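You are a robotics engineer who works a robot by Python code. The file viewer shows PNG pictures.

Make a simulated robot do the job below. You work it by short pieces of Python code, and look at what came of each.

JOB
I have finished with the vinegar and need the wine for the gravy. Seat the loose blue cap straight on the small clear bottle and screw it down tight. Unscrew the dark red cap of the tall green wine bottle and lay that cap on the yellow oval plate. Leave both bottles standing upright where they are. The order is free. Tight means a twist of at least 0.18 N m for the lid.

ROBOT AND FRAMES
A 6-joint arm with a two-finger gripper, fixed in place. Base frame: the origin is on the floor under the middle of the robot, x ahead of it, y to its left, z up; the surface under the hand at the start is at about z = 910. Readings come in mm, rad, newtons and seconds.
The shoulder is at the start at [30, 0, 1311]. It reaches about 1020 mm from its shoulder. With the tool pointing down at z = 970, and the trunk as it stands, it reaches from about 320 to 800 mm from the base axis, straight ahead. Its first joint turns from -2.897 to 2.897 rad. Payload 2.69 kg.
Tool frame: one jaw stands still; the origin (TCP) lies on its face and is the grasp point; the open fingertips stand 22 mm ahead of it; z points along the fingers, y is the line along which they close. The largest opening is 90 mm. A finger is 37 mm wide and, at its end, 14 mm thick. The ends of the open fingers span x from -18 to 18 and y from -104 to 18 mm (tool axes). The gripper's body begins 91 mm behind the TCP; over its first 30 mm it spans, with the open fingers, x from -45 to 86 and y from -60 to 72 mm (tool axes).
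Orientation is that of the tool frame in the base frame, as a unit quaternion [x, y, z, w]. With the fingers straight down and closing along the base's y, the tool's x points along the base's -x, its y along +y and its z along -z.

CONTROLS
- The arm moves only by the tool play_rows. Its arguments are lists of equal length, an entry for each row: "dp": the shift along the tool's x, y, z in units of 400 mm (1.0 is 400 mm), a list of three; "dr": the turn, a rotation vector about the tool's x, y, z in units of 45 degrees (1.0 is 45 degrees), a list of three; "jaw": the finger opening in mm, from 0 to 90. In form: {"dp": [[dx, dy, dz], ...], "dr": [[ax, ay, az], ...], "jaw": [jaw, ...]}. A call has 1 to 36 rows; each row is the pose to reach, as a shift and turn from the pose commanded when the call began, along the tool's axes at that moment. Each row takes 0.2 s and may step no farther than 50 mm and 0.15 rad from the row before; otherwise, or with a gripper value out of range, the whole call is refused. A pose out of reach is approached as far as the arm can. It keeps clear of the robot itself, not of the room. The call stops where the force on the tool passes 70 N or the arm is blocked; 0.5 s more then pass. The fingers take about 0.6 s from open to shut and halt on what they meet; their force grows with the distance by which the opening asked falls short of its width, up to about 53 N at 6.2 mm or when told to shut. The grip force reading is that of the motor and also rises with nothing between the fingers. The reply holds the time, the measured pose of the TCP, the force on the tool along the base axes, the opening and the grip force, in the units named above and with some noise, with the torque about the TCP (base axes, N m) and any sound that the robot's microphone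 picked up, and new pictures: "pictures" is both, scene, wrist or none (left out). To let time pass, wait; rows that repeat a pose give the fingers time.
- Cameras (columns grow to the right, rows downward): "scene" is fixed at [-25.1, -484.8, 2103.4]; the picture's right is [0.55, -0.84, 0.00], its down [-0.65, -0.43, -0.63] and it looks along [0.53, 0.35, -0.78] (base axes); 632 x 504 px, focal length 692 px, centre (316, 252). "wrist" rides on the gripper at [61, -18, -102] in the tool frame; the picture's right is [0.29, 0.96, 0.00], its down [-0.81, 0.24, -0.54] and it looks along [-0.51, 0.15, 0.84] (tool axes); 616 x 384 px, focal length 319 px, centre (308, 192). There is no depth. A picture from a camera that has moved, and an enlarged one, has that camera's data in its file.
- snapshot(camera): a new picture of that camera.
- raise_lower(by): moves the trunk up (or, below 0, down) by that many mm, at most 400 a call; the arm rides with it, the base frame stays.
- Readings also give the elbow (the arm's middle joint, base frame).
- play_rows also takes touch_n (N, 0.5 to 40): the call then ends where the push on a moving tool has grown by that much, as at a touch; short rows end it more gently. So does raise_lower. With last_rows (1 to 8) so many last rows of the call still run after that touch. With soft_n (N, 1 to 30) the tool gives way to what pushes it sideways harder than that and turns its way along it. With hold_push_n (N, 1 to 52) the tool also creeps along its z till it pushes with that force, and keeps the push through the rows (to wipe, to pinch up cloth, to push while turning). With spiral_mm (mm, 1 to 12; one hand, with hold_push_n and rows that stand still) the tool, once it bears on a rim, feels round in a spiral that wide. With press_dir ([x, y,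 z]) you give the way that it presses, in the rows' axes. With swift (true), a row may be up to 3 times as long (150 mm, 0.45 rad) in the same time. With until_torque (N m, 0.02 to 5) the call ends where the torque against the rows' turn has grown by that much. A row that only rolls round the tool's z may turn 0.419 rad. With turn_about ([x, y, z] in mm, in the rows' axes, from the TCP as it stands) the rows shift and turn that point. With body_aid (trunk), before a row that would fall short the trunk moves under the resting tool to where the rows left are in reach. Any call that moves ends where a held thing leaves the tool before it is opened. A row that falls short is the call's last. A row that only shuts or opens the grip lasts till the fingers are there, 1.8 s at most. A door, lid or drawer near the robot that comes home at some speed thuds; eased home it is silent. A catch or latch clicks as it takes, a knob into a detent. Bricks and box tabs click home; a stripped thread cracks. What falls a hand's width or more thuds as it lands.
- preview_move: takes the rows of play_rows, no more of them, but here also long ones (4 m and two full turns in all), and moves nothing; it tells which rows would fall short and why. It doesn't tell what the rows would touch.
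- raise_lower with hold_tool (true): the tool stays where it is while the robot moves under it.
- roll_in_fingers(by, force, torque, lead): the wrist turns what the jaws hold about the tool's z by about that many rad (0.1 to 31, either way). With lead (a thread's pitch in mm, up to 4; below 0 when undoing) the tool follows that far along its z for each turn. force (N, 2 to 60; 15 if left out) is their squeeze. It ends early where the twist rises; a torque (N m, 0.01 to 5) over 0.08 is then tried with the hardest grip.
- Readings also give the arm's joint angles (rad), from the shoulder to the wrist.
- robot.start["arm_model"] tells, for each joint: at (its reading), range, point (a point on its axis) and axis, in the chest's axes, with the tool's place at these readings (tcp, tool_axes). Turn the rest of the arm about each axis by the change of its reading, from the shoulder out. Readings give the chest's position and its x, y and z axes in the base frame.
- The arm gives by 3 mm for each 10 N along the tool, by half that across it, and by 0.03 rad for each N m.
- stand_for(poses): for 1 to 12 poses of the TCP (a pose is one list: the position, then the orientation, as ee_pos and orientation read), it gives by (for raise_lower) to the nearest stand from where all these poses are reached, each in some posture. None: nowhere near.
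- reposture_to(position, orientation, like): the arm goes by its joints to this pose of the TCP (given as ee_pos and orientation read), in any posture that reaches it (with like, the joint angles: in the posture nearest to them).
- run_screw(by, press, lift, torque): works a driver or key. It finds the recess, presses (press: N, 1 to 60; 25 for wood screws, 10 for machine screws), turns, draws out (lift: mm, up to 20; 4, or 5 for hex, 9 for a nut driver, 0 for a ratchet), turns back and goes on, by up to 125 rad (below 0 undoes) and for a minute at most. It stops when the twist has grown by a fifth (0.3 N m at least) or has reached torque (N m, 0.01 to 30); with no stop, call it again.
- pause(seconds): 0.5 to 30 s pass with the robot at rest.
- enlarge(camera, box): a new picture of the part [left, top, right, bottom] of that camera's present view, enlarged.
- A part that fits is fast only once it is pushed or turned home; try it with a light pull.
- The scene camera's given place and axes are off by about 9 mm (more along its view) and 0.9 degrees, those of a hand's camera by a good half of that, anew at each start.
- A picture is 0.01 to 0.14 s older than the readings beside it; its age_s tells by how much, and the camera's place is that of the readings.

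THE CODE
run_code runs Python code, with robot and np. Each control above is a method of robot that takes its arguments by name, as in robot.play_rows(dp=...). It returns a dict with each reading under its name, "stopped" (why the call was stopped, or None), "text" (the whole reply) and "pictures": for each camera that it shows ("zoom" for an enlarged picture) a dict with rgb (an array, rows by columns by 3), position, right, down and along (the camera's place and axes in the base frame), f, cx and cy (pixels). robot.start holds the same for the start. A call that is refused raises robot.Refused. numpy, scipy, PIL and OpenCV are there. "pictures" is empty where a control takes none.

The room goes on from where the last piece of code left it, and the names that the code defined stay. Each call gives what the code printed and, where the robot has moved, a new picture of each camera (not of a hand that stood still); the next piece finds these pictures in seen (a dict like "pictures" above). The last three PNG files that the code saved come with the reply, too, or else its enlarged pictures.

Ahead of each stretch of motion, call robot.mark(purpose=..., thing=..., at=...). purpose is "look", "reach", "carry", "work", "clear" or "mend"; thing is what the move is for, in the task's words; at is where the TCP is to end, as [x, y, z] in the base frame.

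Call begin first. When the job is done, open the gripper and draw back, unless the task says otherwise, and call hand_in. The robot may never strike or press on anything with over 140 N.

Request:
begin()

```text
The code runs in /workdir/runs/start0.
t: 0.0
ee_pos: [594.6, 72.6, 1345.1]
orientation: [0.0, 1.0, 0.0, 0.0]
contact_force: [0.5, 0.3, 0.2]
moment: [0.03, 0.03, 0.02]
width: 90.0
gripper_force: 0.1
joint angles: [-0.129, 0.407, 0.0, 1.494, 0.0, 1.239, 0.129]
elbow: [226.1, 23.7, 1668.9]
trunk travel left (down, up): [-380.0, 160.0]
chest position: [4.8, -0.4, 1310.7]
chest axes: [[1.0, 0.0, -0.003], [0.0, 1.0, -0.0003], [0.003, 0.0003, 1.0]]
at 0 s; pictures: scene, wrist
```

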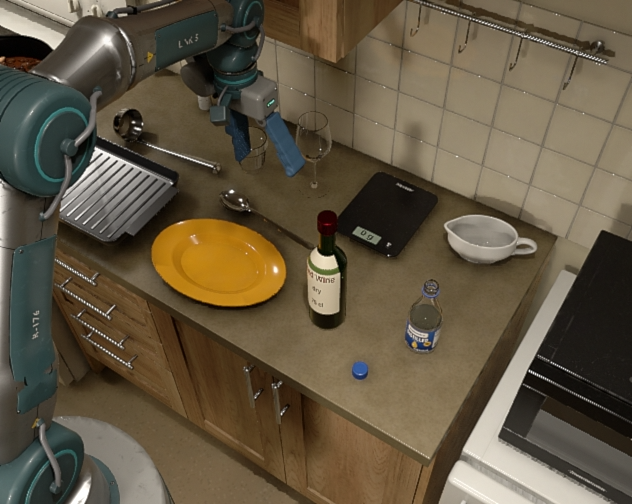

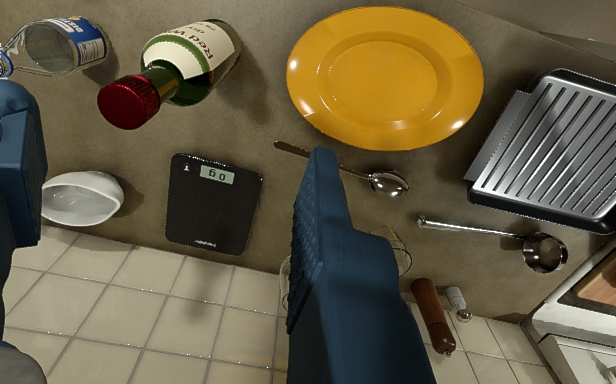

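```python
import json
S=robot.start
print({k:v for k,v in S.items() if k not in('pictures','text')})
for c,p in S['pictures'].items(): print(c,{k:v for k,v in p.items() if k!='rgb'})
z1=robot.enlarge(camera='scene',box=[280,195,380,335])
z2=robot.enlarge(camera='scene',box=[335,270,465,390])
z3=robot.enlarge(camera='wrist',box=[0,0,260,160])
for z in (z1,z2,z3): print({k:(v if k!='rgb' else v.shape) for k,v in z['pictures']['zoom'].items()})
```

```text
{'stopped': None, 't': 0.0, 'ee_pos': [594.6, 72.6, 1345.1], 'orientation': [0.0, 1.0, 0.0, 0.0], 'contact_force': [0.5, 0.3, 0.2], 'moment': [0.03, 0.03, 0.02], 'width': 90.0, 'gripper_force': 0.1, 'joint angles': [-0.129, 0.407, 0.0, 1.494, 0.0, 1.239, 0.129], 'elbow': [226.1, 23.7, 1668.9], 'trunk travel left (down, up)': [-380.0, 160.0], 'chest position': [4.8, -0.4, 1310.7], 'chest axes': [[1.0, 0.0, -0.003], [0.0, 1.0, -0.0003], [0.003, 0.0003, 1.0]], 'arm_model': {'at': [-0.12933, 0.40614, 0.0, 1.49383, -0.00035, 1.23988, 0.1295], 'range': [[-2.86234, 2.86234], [-1.46608, 2.05949], [0.0, 0.0], [0.03491, 2.56563], [-2.86234, 2.86234], [-2.00713, 2.00713], [-3.00197, 3.00197]], 'point': [[26.6, -0.4, -172.4], [26.0, -0.4, 0.8], [73.4, 5.8, 112.7], [219.9, 24.8, 358.3], [345.0, 41.1, 357.4], [584.1, 72.2, 275.9], [584.5, 72.2, 205.9]], 'axis': [[0.003, 0.0003, -1.0], [-0.129, 0.9916, -0.0001], [0.0, 0.0, 0.0], [-0.129, 0.9916, -0.0001], [0.9394, 0.1222, -0.3203], [-0.1291, 0.9916, -0.0005], [0.0049, 0.0002, -1.0]], 'slides': [False, False, False, False, False, False, False], 'tcp': [585.3, 72.2, 37.9], 'tool_axes': [[-1.0, 0.0, -0.0049], [0.0, 1.0, 0.0002], [0.0049, 0.0002, -1.0]]}}
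scene {'position': array([ -25.1, -484.8, 2103.4]), 'right': array([ 0.549 , -0.8358,  0.    ]), 'down': array([-0.648 , -0.4256, -0.6317]), 'along': array([ 0.528 ,  0.3468, -0.7752]), 'f': 692.4, 'cx': 316.0, 'cy': 252.0, 'age_s': 0.019}
wrist {'position': array([ 533.4,   55.2, 1446.3]), 'right': array([-2.881e-01,  9.576e-01,  3.000e-04]), 'down': array([0.8094, 0.2432, 0.5344]), 'along': array([ 0.5118,  0.1542, -0.8452]), 'f': 319.0, 'cx': 308.0, 'cy': 192.0, 'age_s': 0.041}
{'position': array([ -25.1, -484.8, 2103.4]), 'right': array([ 0.549 , -0.8358,  0.    ]), 'down': array([-0.648 , -0.4256, -0.6317]), 'along': array([ 0.528 ,  0.3468, -0.7752]), 'f': 2492.5, 'cx': 265.6, 'cy': 205.2, 'age_s': 0.019, 'rgb': (504, 632, 3)}
{'position': array([ -25.1, -484.8, 2103.4]), 'right': array([ 0.549 , -0.8358,  0.    ]), 'down': array([-0.648 , -0.4256, -0.6317]), 'along': array([ 0.528 ,  0.3468, -0.7752]), 'f': 2907.9, 'cx': -36.8, 'cy': -75.6, 'age_s': 0.019, 'rgb': (504, 632, 3)}
{'position': array([ 533.4,   55.2, 1446.3]), 'right': array([-2.881e-01,  9.576e-01,  3.000e-04]), 'down': array([0.8094, 0.2432, 0.5344]), 'along': array([ 0.5118,  0.1542, -0.8452]), 'f': 755.8, 'cx': 729.7, 'cy': 454.9, 'age_s': 0.041, 'rgb': (384, 616, 3)}
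at 0 s; pictures: 002_zoom.png, 003_zoom.png, 004_zoom.png
```

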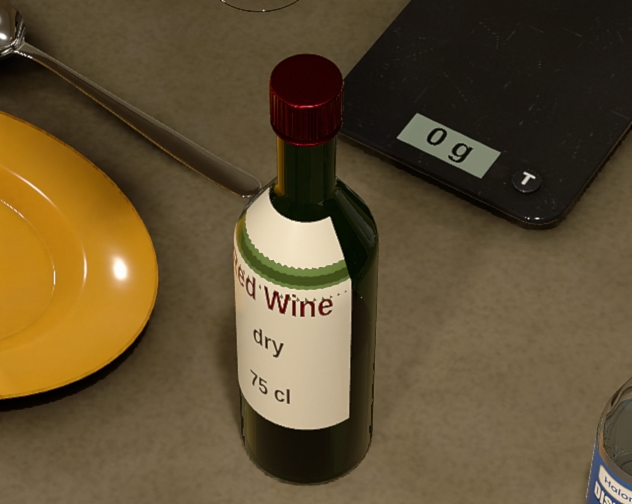

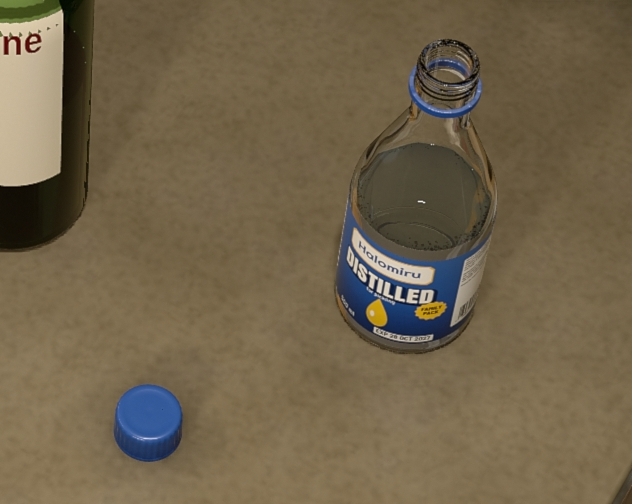

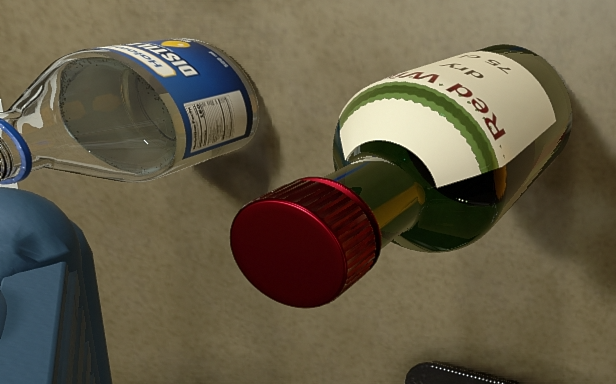

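```python
from scipy.spatial.transform import Rotation as Rot
from scipy.optimize import least_squares
import cv2
from PIL import Image
def ray(p,u,v):
    d=np.array(p['along'])+np.array(p['right'])*(u-p['cx'])/p['f']+np.array(p['down'])*(v-p['cy'])/p['f']
    return np.array(p['position'],float),d/np.linalg.norm(d)
def onz(p,u,v,z):
    o,d=ray(p,u,v); return o+d*(z-o[2])/d[2]
def proj(p,X):
    d=np.array(X,float)-p['position']; w=d@p['along']
    return np.stack([p['cx']+p['f']*(d@p['right'])/w,p['cy']+p['f']*(d@p['down'])/w],-1)
def tri(*rs):
    A=np.zeros((3,3));b=np.zeros(3)
    for o,d in rs:
        M=np.eye(3)-np.outer(d,d);A+=M;b+=M@o
    X=np.linalg.solve(A,b)
    return X,[np.linalg.norm(np.cross(X-o,d)) for o,d in rs]
np.set_printoptions(precision=3,suppress=True)
Z1,Z2,Z3=[z['pictures']['zoom'] for z in (z1,z2,z3)]
sc0=S['pictures']['scene'];wr0=S['pictures']['wrist']
print('wine cap top',tri(ray(Z1,306,81),ray(Z3,288,252)))
print('T button',tri(ray(Z1,526,181),ray(wr0,186,168)))
print('plate',tri(ray(sc0,219,262),ray(wr0,382,79)))
print('blue cap top',onz(Z2,148,411,928))
print('vin base',onz(Z2,406,297,910), 'wine base',onz(Z1,305,432,910))
for z in (1060,1080,1100,1120): print(onz(Z2,448,61,z))
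a=robot.enlarge(camera='scene',box=[170,40,340,190])
b=robot.enlarge(camera='wrist',box=[0,40,140,130])
c=robot.enlarge(camera='wrist',box=[240,130,480,384])
```

```text
wine cap top (array([ 649.896,  -59.653, 1211.558]), [np.float64(6.236506550735246), np.float64(6.236506550735264)])
T button (array([870.205, -81.977, 927.994]), [np.float64(7.216556780801652), np.float64(7.216556780801624)])
plate (array([610.37 , 183.404, 968.793]), [np.float64(6.89200031924321), np.float64(6.892000319243313)])
blue cap top [ 581.282 -187.963  928.   ]
vin base [ 711.686 -254.809  910.   ] wine base [659.562 -62.203 910.   ]
[ 738.565 -241.781 1060.   ]
[ 723.927 -246.439 1080.   ]
[ 709.289 -251.097 1100.   ]
[ 694.651 -255.755 1120.   ]
at 0 s; pictures: 005_zoom.png, 006_zoom.png, 007_zoom.png
```

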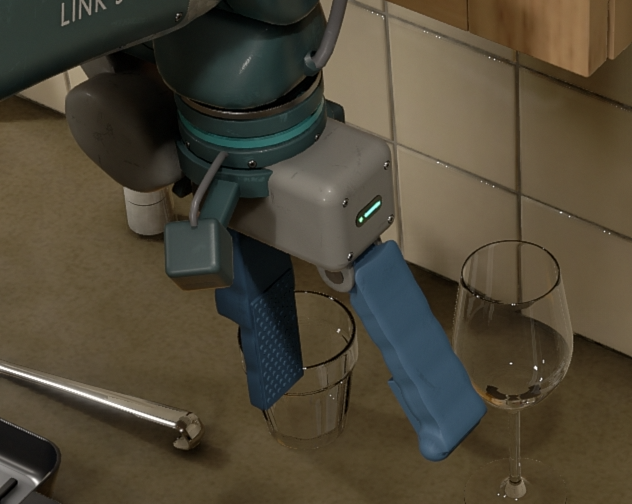

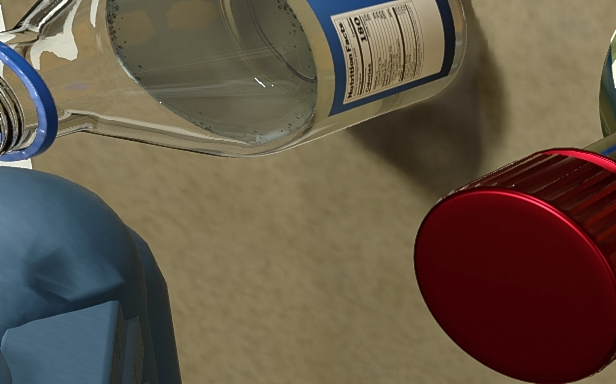

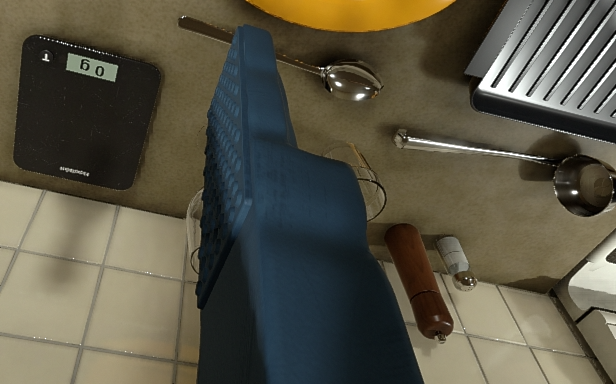

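```python
a=robot.enlarge(camera='scene',box=[215,95,320,180])
b=robot.enlarge(camera='scene',box=[160,0,290,110])
c=robot.enlarge(camera='wrist',box=[0,70,200,384])
# counter outline
for uv in [(430,460),(556,236),(57,243),(330,140),(480,207)]: print(uv,onz(sc0,*uv,910))
for z in (1350,1400,1450,1500): print('cab',onz(sc0,335,62,z),onz(sc0,400,2,z))
```

```text
(430, 460) [ 498.936 -384.207  910.   ]
(556, 236) [1125.412 -379.786  910.   ]
(57, 243) [490.019 549.867 910.   ]
(330, 140) [1116.7    222.255  910.   ]
(480, 207) [1113.037 -197.896  910.   ]
cab [ 877.294   66.806 1350.   ] [1115.875   64.736 1350.   ]
cab [ 817.406   30.199 1400.   ] [1040.153   28.266 1400.   ]
cab [ 757.518   -6.409 1450.   ] [ 964.431   -8.204 1450.   ]
cab [ 697.63   -43.017 1500.   ] [ 888.71   -44.675 1500.   ]
at 0 s; pictures: 008_zoom.png, 009_zoom.png, 010_zoom.png
```

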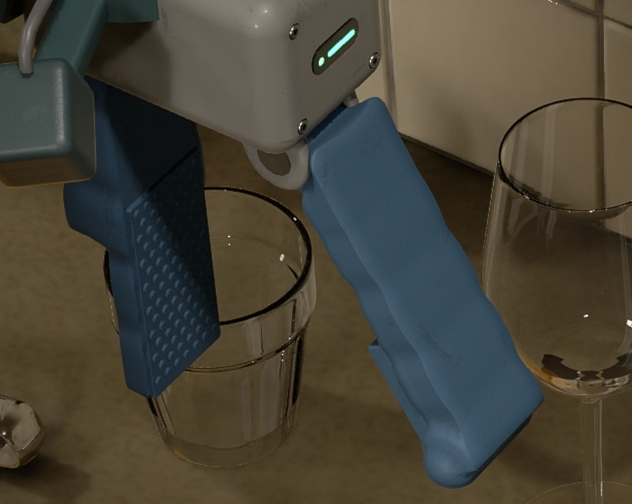

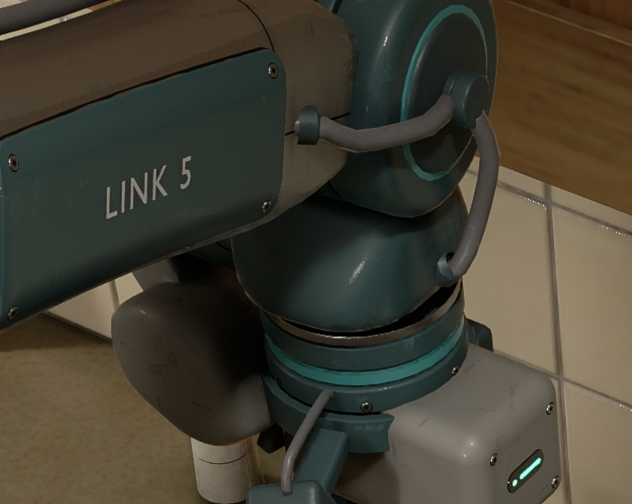

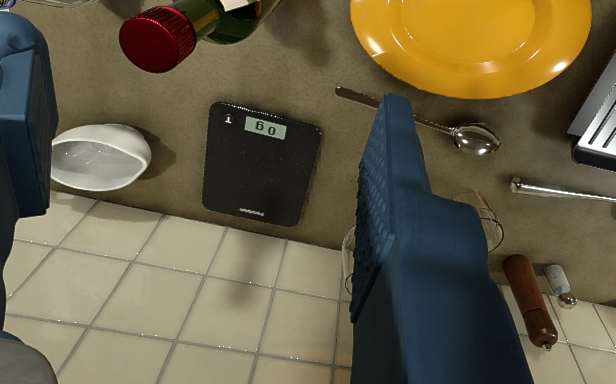

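```python
a=robot.enlarge(camera='scene',box=[250,0,430,130])
R0=Rot.from_quat(S['orientation']).as_matrix(); P0=np.array(S['ee_pos'])
for nm,t in dict(tipA=[18,0,22],tipB=[-18,0,22],cam=[61,-18,-102],b1=[-45,-60,-91],b2=[45,-60,-91],w=[0,0,-238],w2=[0,0,-168]).items():
    print(nm,proj(sc0,P0+R0@np.array(t)))
print('seen tips',215+ (152-5)/5.93,95+395/5.93,215+(219-5)/5.93,95+338/5.93)
for z in (1440,1460,1480,1500,1520): print(z,R0.T@(onz(sc0,183,70,z)-P0),R0.T@(onz(sc0,200,78,z)-P0))
# moving jaw in tool frame on plane x=18
def ontoolx(p,u,v,x,P,R):
    o,d=ray(p,u,v);o=R.T@(o-P);d=R.T@d;return o+d*(x-o[0])/d[0]
W=c['pictures']['zoom']
for uv,x in [((28,67),16),((20,215),16),((49,211),-16),((57,110),-16),((389,95),18),((376,266),18),((360,162),-18),((353,318),-18)]:
    print(uv,ontoolx(W,*uv,x,P0,R0))
```

```text
tipA [231.898 168.721]
tipB [245.364 155.883]
cam [215.298 128.295]
b1 [282.199 105.047]
b2 [246.137 138.672]
w [221.821  19.571]
w2 [227.046  63.768]
seen tips 239.78920741989882 161.61045531197303 251.0876897133221 151.99831365935918
1440 [-25.969 116.956 -94.9  ] [-24.773  81.597 -94.9  ]
1460 [  -6.504   96.626 -114.9  ] [  -5.344   62.332 -114.9  ]
1480 [  12.962   76.296 -134.9  ] [  14.086   43.068 -134.9  ]
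1500 [  32.427   55.965 -154.9  ] [  33.515   23.804 -154.9  ]
1520 [  51.893   35.635 -174.9  ] [  52.944    4.539 -174.9  ]
(28, 67) [ 16.    -74.244 -28.877]
(20, 215) [ 16.    -51.13  -63.755]
(49, 211) [-16.    -70.938 -34.612]
(57, 110) [-16.    -93.262   2.936]
(389, 95) [18.    -0.729  0.578]
(376, 266) [ 18.     -4.503 -61.976]
(360, 162) [-18.      0.029  17.836]
(353, 318) [-18.      0.723 -45.913]
at 0 s; pictures: 011_zoom.png
```

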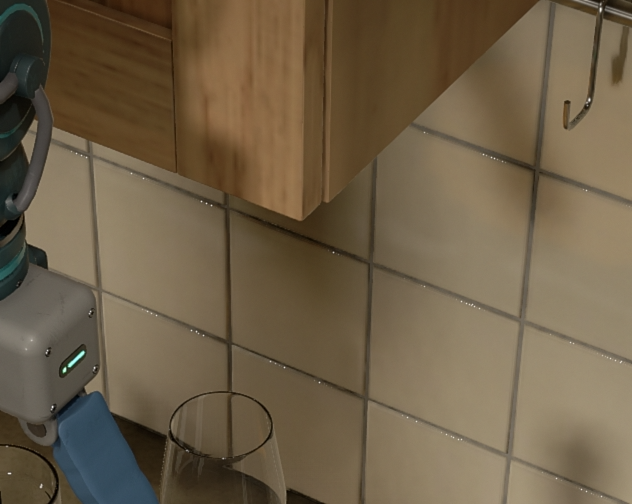

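```python
RD=Rot.from_quat([0,1,0,0])
def Ry(yaw): return Rot.from_euler('z',yaw)*RD
cmd={'p':np.array(S['ee_pos'],float),'yaw':0.0,'jaw':90.0}
views=[dict(P=P0,R=R0,pic=wr0,q=S['joint angles'])]
def show(r):
    print({k:r[k] for k in ('t','stopped','ee_pos','orientation','contact_force','moment','width','gripper_force','joint angles') if k in r})
def ease(n,a=0.25):
    t=(np.arange(n)+0.5)/n; v=np.minimum(1,np.minimum(t,1-t)/a); s=np.cumsum(v); return s/s[-1]
def rows_from(ps,yaws,jaws):
    Rc=Ry(cmd['yaw']).as_matrix()
    dp=[(Rc.T@(np.array(p)-cmd['p'])/400).tolist() for p in ps]
    dr=[[0,0,float(-(y-cmd['yaw'])/(np.pi/4))] for y in yaws]
    return dict(dp=dp,dr=dr,jaw=[float(j) for j in jaws])
def line(p,yaw,jaw,step=30,rstep=0.14,nmin=3):
    p=np.array(p,float);n=nmin
    while True:
        s=ease(n);m=np.max(np.diff(np.r_[0,s]))
        if m*np.linalg.norm(p-cmd['p'])<=step and m*abs(yaw-cmd['yaw'])<=rstep:break
        n+=1
    return [cmd['p']+(p-cmd['p'])*k for k in s],[cmd['yaw']+(yaw-cmd['yaw'])*k for k in s],[jaw]*n
def keep(r):
    if 'wrist' in r['pictures']:
        views.append(dict(P=np.array(r['ee_pos']),R=Rot.from_quat(r['orientation']).as_matrix(),pic=r['pictures']['wrist'],q=r['joint angles'],scene=r['pictures'].get('scene')))
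def play(ps,yaws,jaws,**kw):
    r=robot.play_rows(**rows_from(ps,yaws,jaws),**kw)
    if r['stopped'] is None: cmd.update(p=np.array(ps[-1],float),yaw=yaws[-1],jaw=jaws[-1])
    show(r);keep(r);return r
def tiles():
    # sharp 3x mosaic of the wrist view
    out=np.zeros((384*3,616*3,3),np.uint8)
    return out
robot.mark(purpose='reach',thing='dark red cap of the wine bottle',at=[655,-85,1275])
L=line([628,-20,1315],-1.45,60)
print(len(L[0]),robot.preview_move(**rows_from(*L))['text'])
r=play(*L,pictures='both')
```

```text
14 every row is in reach
{'t': 4.0, 'stopped': None, 'ee_pos': [626.2, -20.2, 1315.2], 'orientation': [0.662, 0.749, 0.002, 0.001], 'contact_force': [0.1, 0.0, 0.2], 'moment': [0.03, -0.04, 0.0], 'width': 60.0, 'gripper_force': 0.0, 'joint angles': [0.035, 0.489, 0.0, 1.44, 0.002, 1.206, 1.414]}
at 4 s; pictures: scene, wrist
```

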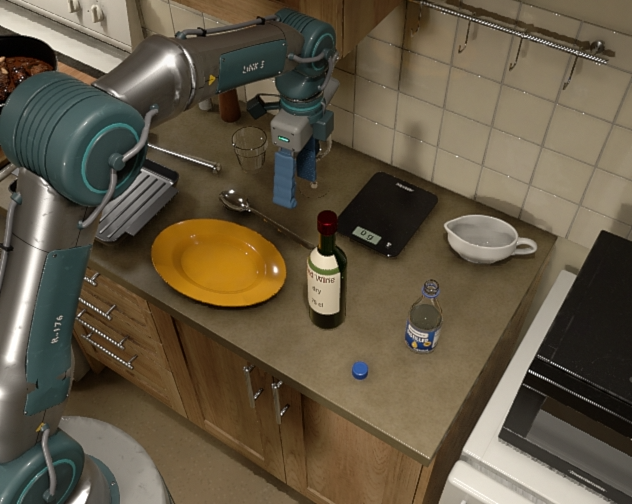

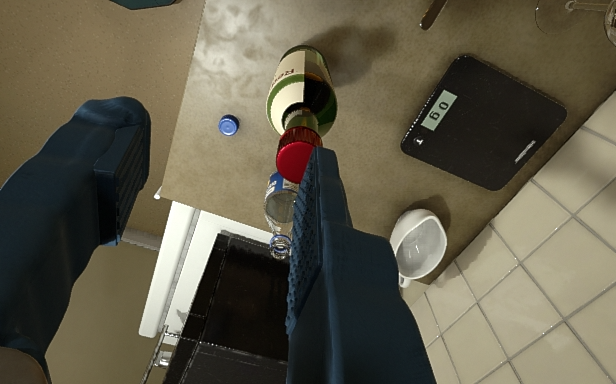

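```python
def mosaic(cam='wrist',k=4):
    Wd,H=(616,384) if cam=='wrist' else (632,504)
    out=np.zeros((H*k,Wd*k,3),np.uint8);pos=[];ax=[]
    for i in range(k):
        for j in range(k):
            z=robot.enlarge(camera=cam,box=[j*Wd//k,i*H//k,(j+1)*Wd//k,(i+1)*H//k])['pictures']['zoom']
            out[i*H:(i+1)*H,j*Wd:(j+1)*Wd]=z['rgb'];pos.append(z['position']);ax.append([z['right'],z['down'],z['along']])
            if i==0 and j==0: f,cx,cy=z['f'],z['cx'],z['cy']
    ax=np.mean(ax,0)
    return dict(rgb=out,position=np.mean(pos,0),right=ax[0],down=ax[1],along=ax[2],f=f,cx=cx,cy=cy,sd=np.std(pos,0))
def crop(p,box,name,s=1):
    im=Image.fromarray(p['rgb']).crop(box)
    if s!=1: im=im.resize((int(im.width*s),int(im.height*s)),Image.BICUBIC)
    im.save(name)
M1=mosaic(); views[1]['M']=M1
print({k:v for k,v in M1.items() if k!='rgb'}); print({k:v for k,v in views[1]['pic'].items() if k!='rgb'})
MS=mosaic('scene')
crop(M1,(800,120,1500,1100),'a.png');crop(M1,(1550,180,2350,800),'b.png');crop(M1,(0,300,1500,1536),'c.png',0.7)
print(r['text'])
```

```text
{'position': array([ 599.2,   37.3, 1418.6]), 'right': array([0.916, 0.401, 0.003]), 'down': array([ 0.337, -0.773,  0.538]), 'along': array([ 0.218, -0.492, -0.843]), 'f': 1276.0, 'cx': 1232.0, 'cy': 768.0, 'sd': array([0., 0., 0.])}
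{'position': array([ 599.2,   37.3, 1418.6]), 'right': array([0.916, 0.401, 0.003]), 'down': array([ 0.337, -0.773,  0.538]), 'along': array([ 0.218, -0.492, -0.843]), 'f': 319.0, 'cx': 308.0, 'cy': 192.0, 'age_s': 0.037}
t: 4.0
ee_pos: [626.2, -20.2, 1315.2]
orientation: [0.662, 0.749, 0.002, 0.001]
contact_force: [0.1, 0.0, 0.2]
moment: [0.03, -0.04, 0.0]
width: 60.0
gripper_force: 0.0
joint angles: [0.035, 0.489, 0.0, 1.44, 0.002, 1.206, 1.414]
elbow: [256.0, -6.0, 1651.1]
joints allow a turn about the tool's z of: [1.571, -4.363]
trunk travel left (down, up): [-380.0, 160.0]
chest position: [4.8, -0.9, 1310.7]
chest axes: [[1.0, 0.0, -0.0031], [0.0, 1.0, 0.0001], [0.0031, -0.0001, 1.0]]
at 4 s; pictures: a.png, b.png, c.png
```

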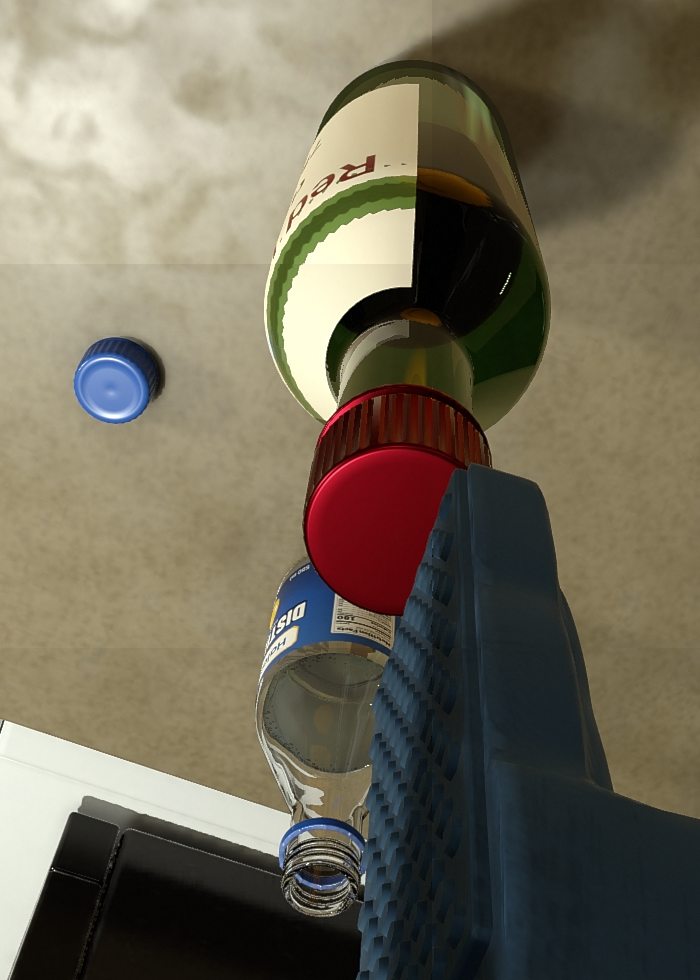

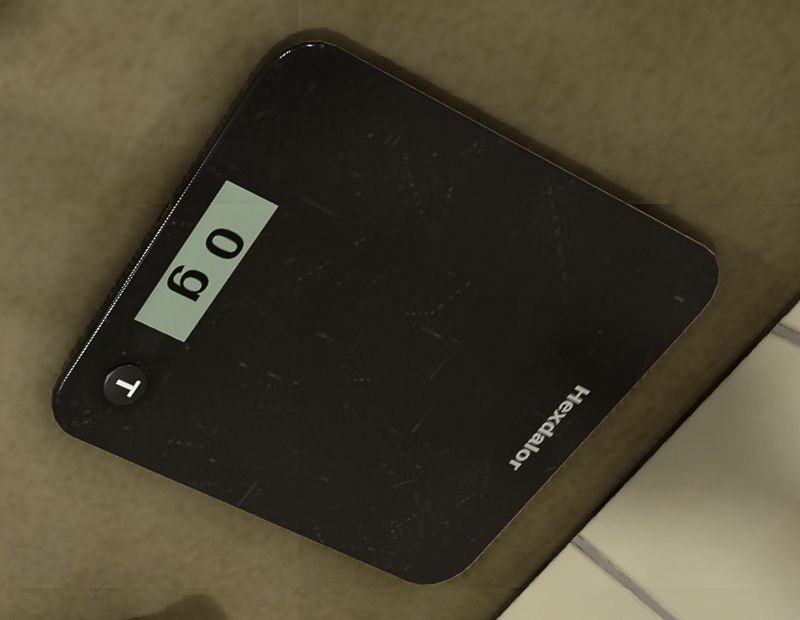

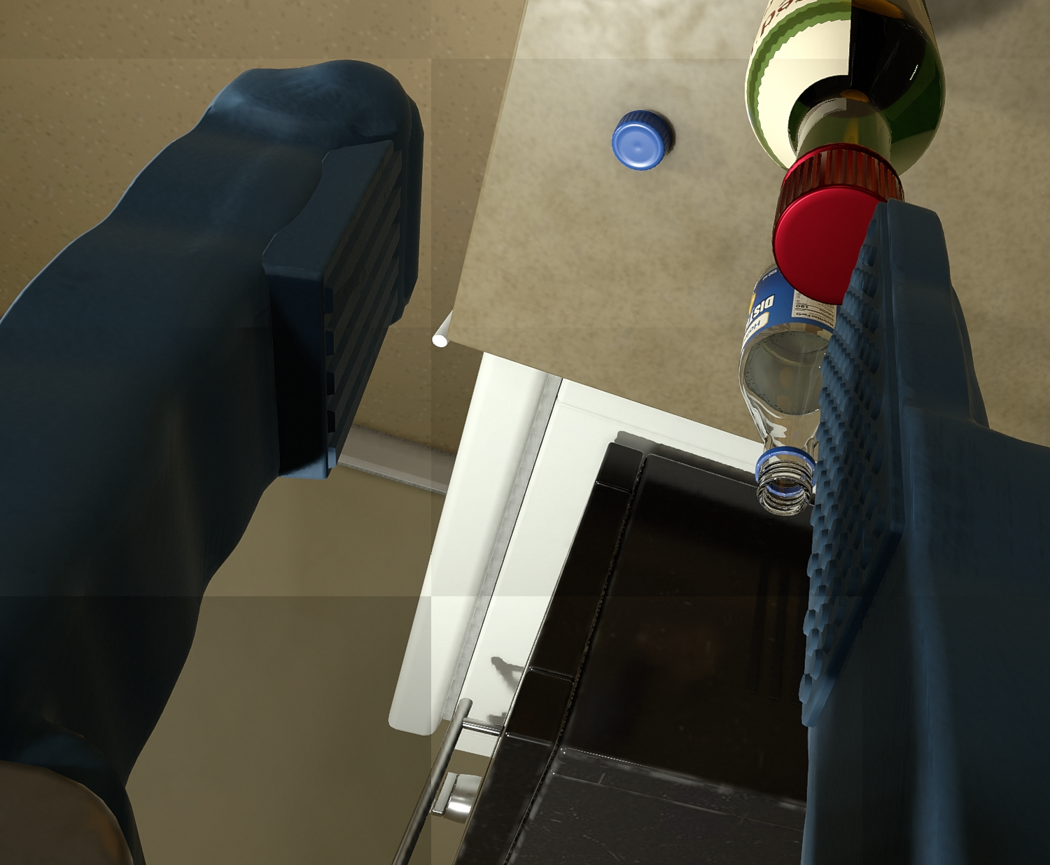

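```python
def circ(c,r,n=72):
    a=np.linspace(0,2*np.pi,n,endpoint=False);return np.array(c)+r*np.stack([np.cos(a),np.sin(a),0*a],1)
def fitcirc(p,pts,z):
    X=np.array([onz(p,u,v,z)[:2] for u,v in pts])
    s=least_squares(lambda q:np.hypot(*(X-q[:2]).T)-q[2],np.r_[X.mean(0),15]);return s.x,np.std(s.fun)
e0=[(230,238),(236,215),(255,201),(280,199),(310,209),(335,232),(346,262),(340,290),(318,306),(290,306),(260,292),(238,265)]
e1=[(800+u,120+v) for u,v in [(304,525),(312,489),(335,463),(365,449),(400,445),(440,454),(311,560),(335,594),(365,610),(395,615)]]
for z in (1190,1200,1210,1220): print(z,fitcirc(Z3,e0,z),fitcirc(M1,e1,z))
print('T',tri(ray(wr0,186,168),ray(M1,1550+126,180+385)))
print('blue',onz(M1,912,508,928),'vin mouth',[onz(M1,1120,1000,z) for z in (1080,1100,1120)])
crop(wr0,(160,145,270,260),'a.png',6)
```

```text
1190 (array([654.337, -66.464,  19.171]), np.float64(0.2450559365837316)) (array([641.131, -73.655,  19.212]), np.float64(0.20909392783022793))
1200 (array([649.619, -61.717,  18.423]), np.float64(0.23549464370102202)) (array([639.297, -68.801,  18.371]), np.float64(0.1999472118271713))
1210 (array([644.9  , -56.97 ,  17.675]), np.float64(0.22593335081831212)) (array([637.463, -63.948,  17.531]), np.float64(0.1908004958241024))
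1220 (array([640.182, -52.223,  16.927]), np.float64(0.21637205793561634)) (array([635.628, -59.094,  16.691]), np.float64(0.18165377982100692))
T (array([822.437, -65.986, 990.141]), [np.float64(2.478167582441436), np.float64(2.47816758244141)])
blue [ 557.908 -186.475  928.   ] vin mouth [array([ 689.549, -265.824, 1080.   ]), array([ 684.213, -247.919, 1100.   ]), array([ 678.876, -230.015, 1120.   ])]
at 4 s; pictures: a.png
```

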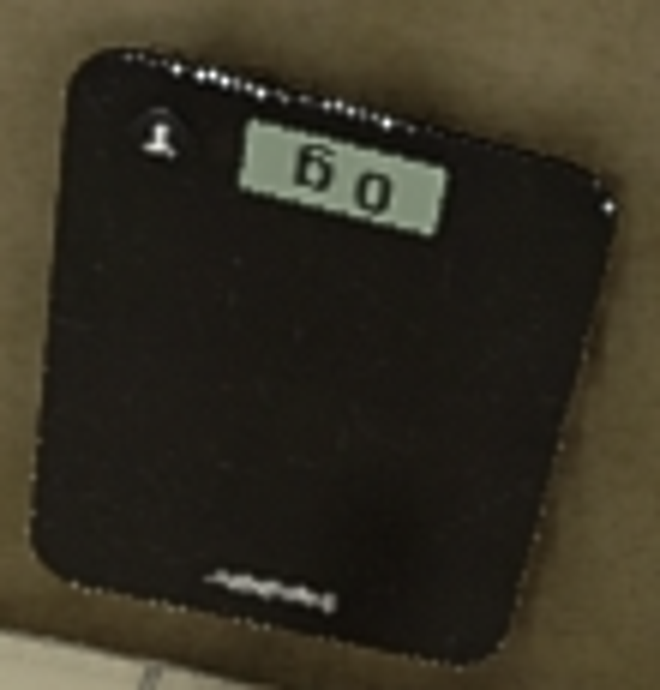

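```python
# observations: name -> list of (view index or 's', pic, u, v, sigma px of that pic)
obs={}
def add(n,vi,p,u,v,s): obs.setdefault(n,[]).append((vi,p,u,v,s))
for n,a0,a1,as_ in [('dBR',(248,119),(134,320),(485,179)),('dBL',(449,168),(227,180),(397,139)),('dTL',(436,238),(279,206),(415,113)),('dTR',(238,189),(185,342),(501,150)),('T',(159,137),(126,385),(526,181))]:
    add(n,0,wr0,160+a0[0]/6,145+a0[1]/6,0.4);add(n,1,M1,1550+a1[0],180+a1[1],1.2);add(n,'s',Z1,*as_,1.5)
c0=fitcirc(Z3,e0,1210)[0];c1=fitcirc(M1,e1,1210)[0]
add('wine',0,Z3,*proj(Z3,[c0[0],c0[1],1210]),1);add('wine',1,M1,*proj(M1,[c1[0],c1[1],1210]),2);add('wine','s',Z1,306,81,1.5)
add('blue',1,M1,912,508,2);add('blue','s',Z2,148,411,2)
add('vin',1,M1,1120,1000,3);add('vin','s',Z2,448,62,3)
def camax(p): return np.stack([p['right'],p['down'],p['along']],1)
def corr(vi,p,cal,dv=None):
    q=dict(p);A=camax(p)
    if vi=='s':
        A=Rot.from_rotvec(cal[9:12]).as_matrix()@A;q['position']=p['position']+cal[6:9]
    else:
        R=views[vi]['R'];A=R@Rot.from_rotvec(cal[3:6]).as_matrix()@R.T@A;q['position']=p['position']+R@cal[:3]
        if dv is not None:
            q['position']=q['position']+dv[:3];A=Rot.from_rotvec(dv[3:]).as_matrix()@A
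    q['right'],q['down'],q['along']=A.T;return q
def BA(zp={},sp=0.5,sr=0.001,verbose=True):
    names=[n for n in obs if len(obs[n])>1 or n in zp];nv=len(views)
    X0=[tri(*[ray(p,u,v) for _,p,u,v,_ in obs[n]])[0] for n in names]
    def f(x):
        cal=x[:12];dv=x[12:12+6*nv].reshape(-1,6);X=x[12+6*nv:].reshape(-1,3)
        res=[cal[:3]/4,cal[3:6]/0.007,cal[6:9]/9,cal[9:12]/0.012,(dv/np.array([sp]*3+[sr]*3)).ravel()]
        for n,Xi in zip(names,X):
            for vi,p,u,v,s in obs[n]: res.append((proj(corr(vi,p,cal,None if vi=='s' else dv[vi]),Xi)-[u,v])/s)
            if n in zp: res.append([(Xi[2]-zp[n][0])/zp[n][1]])
        return np.concatenate(res)
    x0=np.r_[np.zeros(12+6*nv),np.ravel(X0)]
    s=least_squares(f,x0,x_scale='jac',loss='soft_l1');sd=np.sqrt(np.diag(np.linalg.inv(s.jac.T@s.jac)))
    X=dict(zip(names,s.x[12+6*nv:].reshape(-1,3)));SD=dict(zip(names,sd[12+6*nv:].reshape(-1,3)))
    k=np.array([1,1,1,1000,1000,1000]*2)
    print('cal',s.x[:12]*k,'\nsd',sd[:12]*k,'rms',np.sqrt(np.mean(s.fun**2)),'max',abs(s.fun).max())
    for n in names:
        if verbose and not n.startswith('_'):print(n,X[n],SD[n])
    return s.x[:12],s.x[12:12+6*nv].reshape(-1,6),X
cal,dv,X=BA({'blue':(927,5)})
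```

```text
cal [ 8.523  0.056 -0.058 -1.543 -3.57  -5.402 -8.943  4.072 -2.191  6.708
 10.041 -4.979] 
sd [1.231 1.34  3.353 2.235 2.305 8.046 7.465 8.748 8.034 6.265 3.826 7.747] rms 0.4871885990164898 max 2.130646609892594
dBR [846.581 -52.636 920.141] [4.836 2.463 7.73 ]
dBL [846.375   9.452 919.742] [5.297 2.401 8.736]
dTL [869.495   9.834 923.013] [5.916 2.573 9.132]
dTR [868.789 -51.21  925.225] [5.241 2.593 7.804]
T [857.007 -76.607 925.647] [4.906 2.633 7.428]
wine [ 637.433  -55.679 1210.961] [1.644 1.61  4.017]
blue [ 559.012 -180.483  927.545] [1.951 2.128 4.425]
vin [ 687.214 -245.015 1096.12 ] [2.706 3.066 4.079]
at 4 s; pictures: none, as the robot has not moved
```

```python
def ty(yaw): return np.array([-np.sin(yaw),np.cos(yaw),0])
def tx(yaw): return np.array([-np.cos(yaw),-np.sin(yaw),0])
yaw=-2.98
p=X['wine']+ty(yaw)*24.5+[0,0,45]
robot.mark(purpose='reach',thing='dark red cap of the wine bottle',at=p.tolist())
L=line(p,yaw,56)
print(len(L[0]),robot.preview_move(**rows_from(*L))['text'],p)
r=play(*L,pictures='both')
M2=mosaic();views[2]['M']=M2
crop(M2,(0,0,2464,1536),'a.png',0.5);crop(M2,(700,300,1500,1100),'b.png')
for v in views: print(v['R'].T@(v['pic']['position']-v['P']))
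```

```text
15 every row is in reach [ 641.374  -79.86  1255.961]
{'t': 7.3, 'stopped': None, 'ee_pos': [638.1, -80.3, 1256.4], 'orientation': [0.997, 0.082, -0.002, 0.001], 'contact_force': [0.7, 0.1, 0.1], 'moment': [-0.02, -0.01, -0.01], 'width': 56.2, 'gripper_force': 0.2, 'joint angles': [0.129, 0.585, 0.0, 1.447, -0.003, 1.11, 2.848]}
[  61.2  -17.4 -101.2]
[  60.5    -19.285 -103.415]
[  61.742  -18.326 -100.188]
at 7 s; pictures: scene, wrist, a.png, b.png
```

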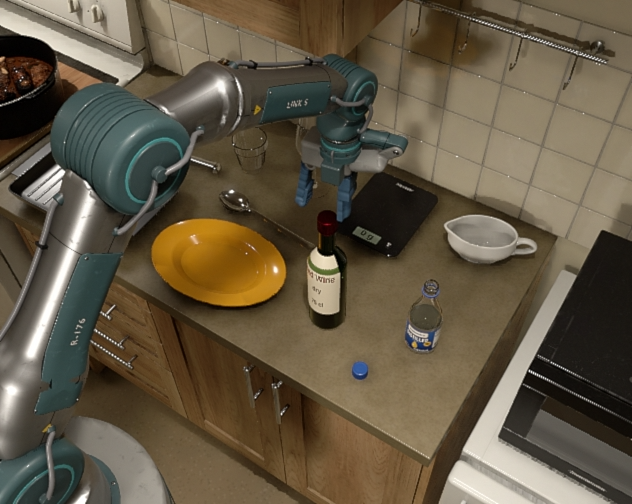

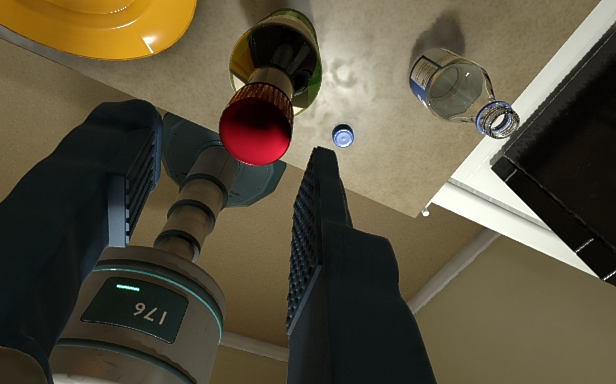

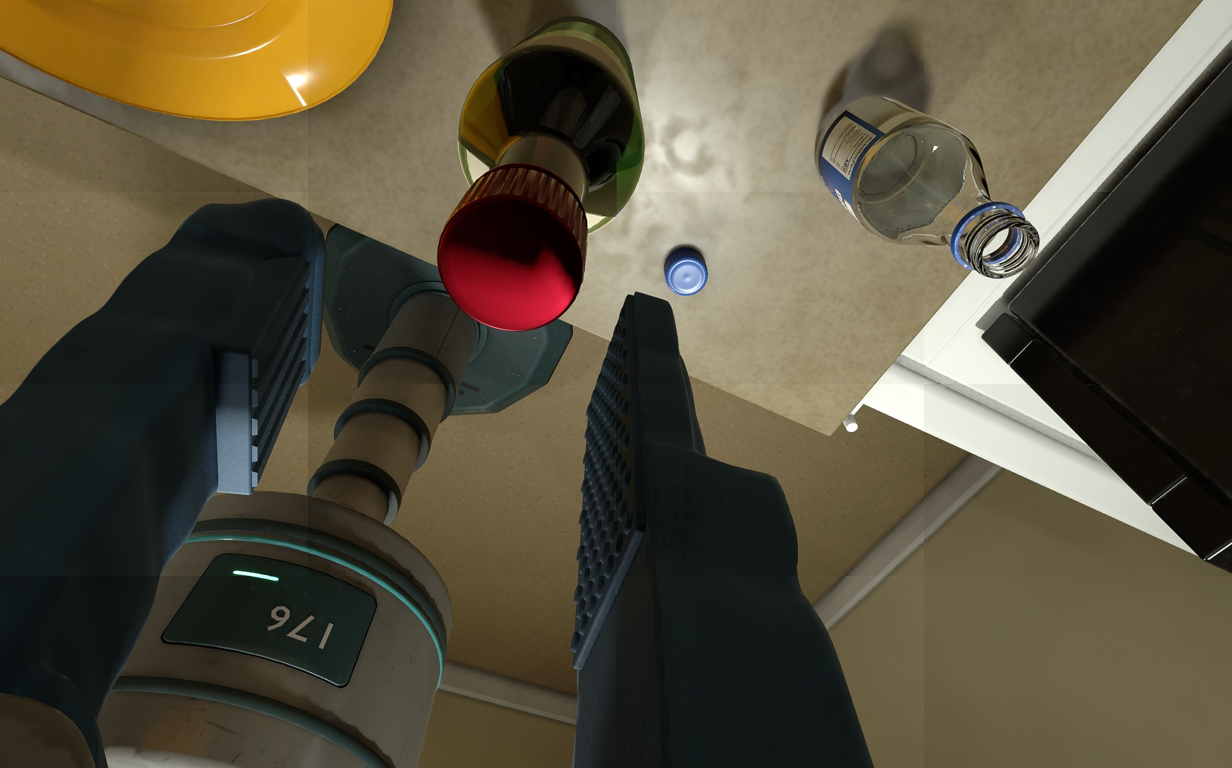

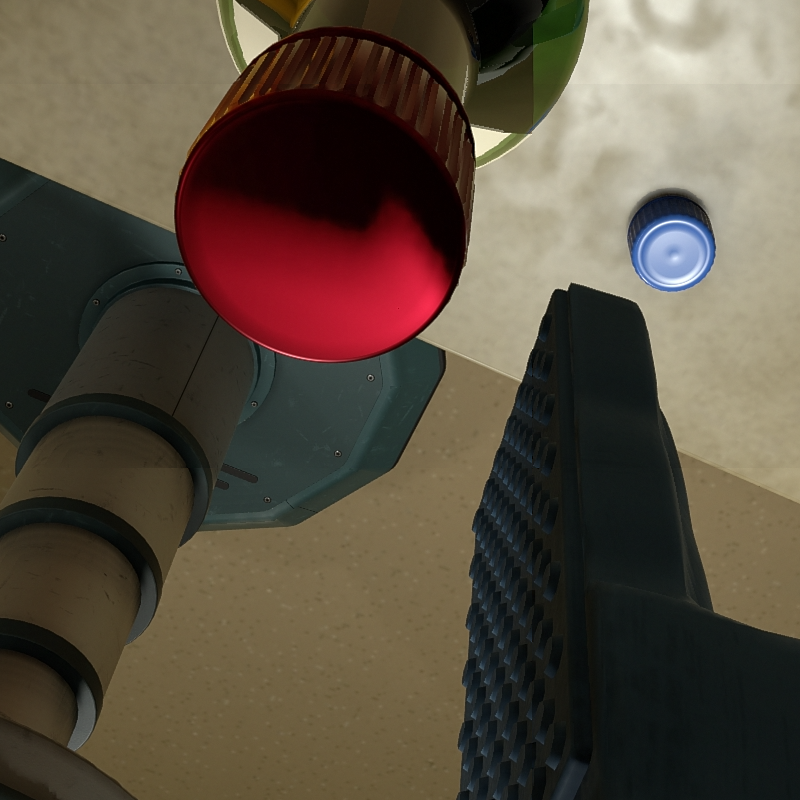

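```python
for i in range(3):
    s=robot.snapshot(camera='wrist');print({k:v for k,v in s.items() if k not in('pictures',)},s['pictures']['wrist']['position'])
print(seen['wrist']['position'],M2['position'],views[2]['pic']['position'])
print(r['text'])
for v in views: print(v['R'].T@camax(v['pic']))
crop(M2,(1600,160,2120,600),'a.png',2);crop(M2,(1300,470,1450,610),'b.png',5);crop(M1,(1050,910,1200,1060),'c.png',5)
```

```text
{'stopped': None, 'text': 'taken', 'taken': ''} [ 696.4  -51.9 1356.3]
{'stopped': None, 'text': 'taken', 'taken': ''} [ 696.4  -51.9 1356.3]
{'stopped': None, 'text': 'taken', 'taken': ''} [ 696.4  -51.9 1356.3]
[ 696.4  -51.9 1356.3] [ 696.4  -51.9 1356.3] [ 696.4  -51.9 1356.3]
t: 7.3
ee_pos: [638.1, -80.3, 1256.4]
orientation: [0.997, 0.082, -0.002, 0.001]
contact_force: [0.7, 0.1, 0.1]
moment: [-0.02, -0.01, -0.01]
width: 56.2
gripper_force: 0.2
joint angles: [0.129, 0.585, 0.0, 1.447, -0.003, 1.11, 2.848]
elbow: [281.9, -31.7, 1629.2]
joints allow a turn about the tool's z of: [0.175, -5.76]
trunk travel left (down, up): [-380.0, 160.0]
chest position: [4.4, -1.3, 1310.2]
chest axes: [[1.0, 0.0, -0.0035], [0.0, 1.0, 0.0004], [0.0035, -0.0004, 1.0]]
[[ 0.288 -0.809 -0.512]
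 [ 0.958  0.243  0.154]
 [-0.    -0.534  0.845]]
[[ 0.286 -0.808 -0.516]
 [ 0.958  0.242  0.152]
 [ 0.002 -0.538  0.843]]
[[ 0.289 -0.809 -0.512]
 [ 0.957  0.244  0.155]
 [-0.    -0.535  0.845]]
at 7 s; pictures: a.png, b.png, c.png
```

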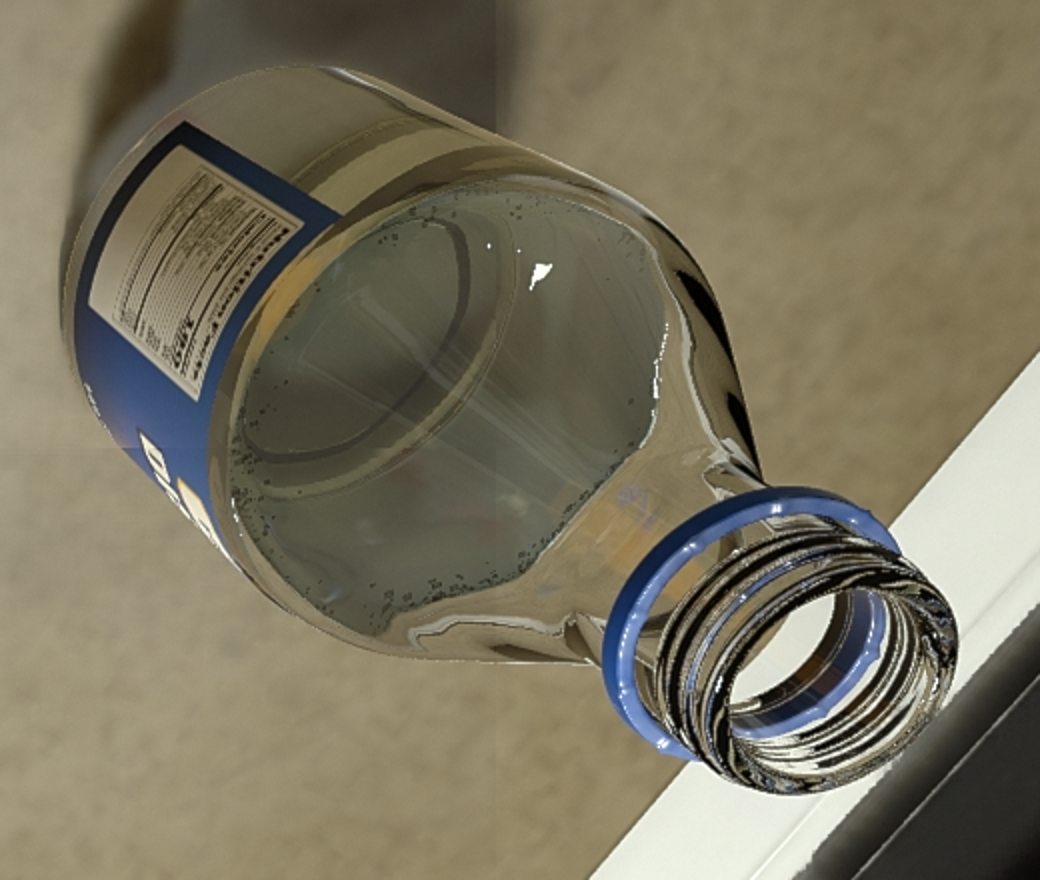

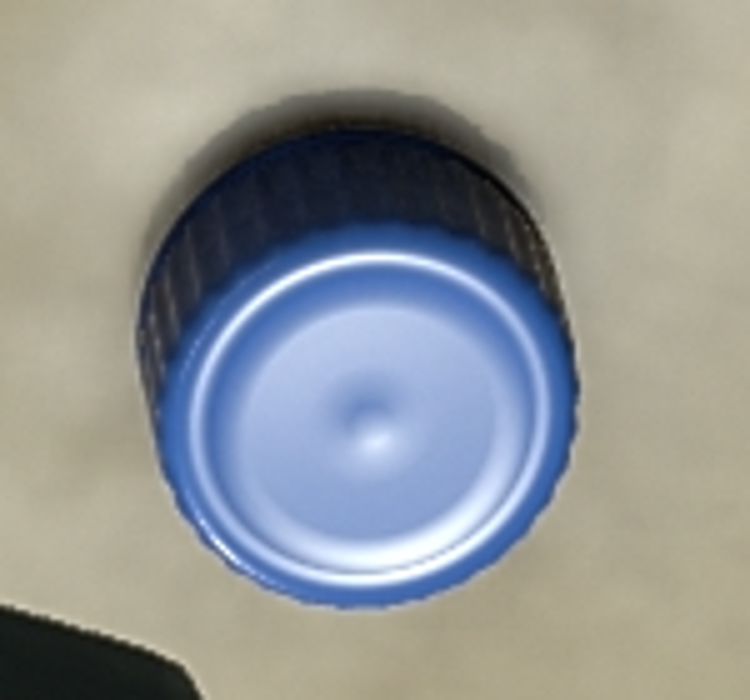

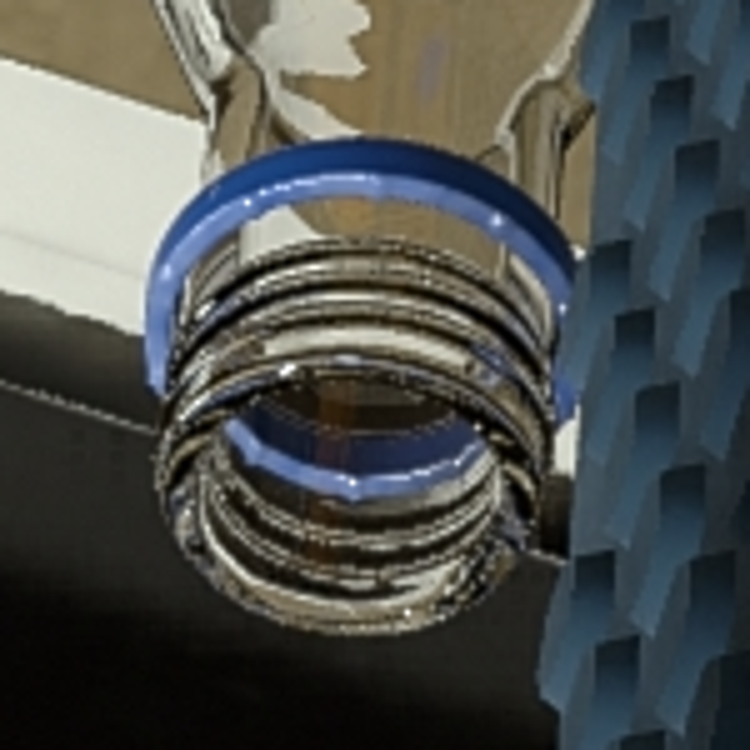

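```python
AM=S['arm_model']
def FK(r):
    q=r['joint angles'];p=np.array(AM['tcp']);R=np.array(AM['tool_axes']).T
    for i in range(6,-1,-1):
        a=np.array(AM['axis'][i])
        if not a.any():continue
        Q=Rot.from_rotvec(a/np.linalg.norm(a)*(q[i]-AM['at'][i])).as_matrix();o=np.array(AM['point'][i])
        p=o+Q@(p-o);R=Q@R
    C=np.array(r['chest axes']).T
    return np.array(r['chest position'])+C@p,C@R
r1={'joint angles':[0.035, 0.489, 0.0, 1.44, 0.002, 1.206, 1.414],'chest position':[4.8, -0.9, 1310.7],'chest axes':[[1.0, 0.0, -0.0031], [0.0, 1.0, 0.0001], [0.0031, -0.0001, 1.0]]}
CT=np.array([61,-18.3,-101.7])
for rr,v in zip((S,r1,r),views): print(FK(rr)[0],v['P'],v['pic']['position']-v['R']@CT)
e2=[(700+u,300+v) for u,v in [(175,215),(186,165),(222,120),(270,96),(320,90),(380,106),(430,143),(460,190),(466,240),(450,298),(410,340),(340,362),(280,353),(225,320),(187,270)]]
c2,sd_=fitcirc(M2,e2,1210);print(c2,sd_)
add('wine',2,M2,*proj(M2,[c2[0],c2[1],1210]),2)
add('blue',2,M2,1300+369/5,470+419/5,1)
add('vin',2,M2,1600+832/2,160+683/2,2.5)
obs['vin'][0]=(1,M1,1050+349/5,910+497/5,2)
add('corner',2,M2,1664,871,2.5);add('corner',1,M1,449/0.7,300+339/0.7,2.5)
cal,dv,X=BA({'corner':(910,4)},sp=0.8,sr=0.0015)
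print(dv)
crop(M1,(600,730,700,830),'a.png',6);crop(M2,(1620,800,1740,900),'b.png',6);crop(MS,(1660,1780,1780,1880),'c.png',6)
```

```text
[ 590.411   71.729 1346.275] [ 594.6   72.6 1345.1] [ 594.4   73.5 1344.6]
[ 622.001  -21.561 1318.643] [ 626.2  -20.2 1315.2] [ 625.277  -20.82  1316.91 ]
[ 635.05   -80.72  1257.689] [ 638.1  -80.3 1256.4] [ 638.822  -80.156 1254.885]
[631.507 -55.38   17.609] 0.11973065877535503
cal [ 7.489  0.456 -1.013 -2.563 -3.602 -5.422 -7.613  3.269  0.344  5.276
  9.686 -2.209] 
sd [1.363 1.025 3.516 1.696 2.391 7.369 7.073 7.963 7.497 5.64  3.759 6.93 ] rms 0.4654983777627338 max 1.8722582576537363
dBR [847.741 -52.334 921.43 ] [3.798 1.908 7.544]
dBL [847.431   9.708 921.15 ] [4.052 1.947 8.193]
dTL [870.449  10.103 924.582] [4.62  2.104 8.593]
dTR [869.849 -50.883 926.668] [4.105 2.02  7.552]
T [858.165 -76.286 926.931] [3.857 2.011 7.262]
wine [ 638.456  -55.495 1212.215] [0.797 0.803 3.867]
blue [ 560.718 -180.649  927.874] [1.552 1.663 5.183]
vin [ 688.804 -245.547 1099.436] [2.064 2.25  4.341]
corner [ 480.444 -376.512  908.814] [3.341 3.811 3.914]
[[ 0.005 -0.486  0.102 -0.    -0.    -0.   ]
 [ 0.358  0.619 -0.421  0.001 -0.     0.001]
 [-0.306 -0.099  0.342 -0.     0.    -0.   ]]
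at 7 s; pictures: a.png, b.png, c.png
```

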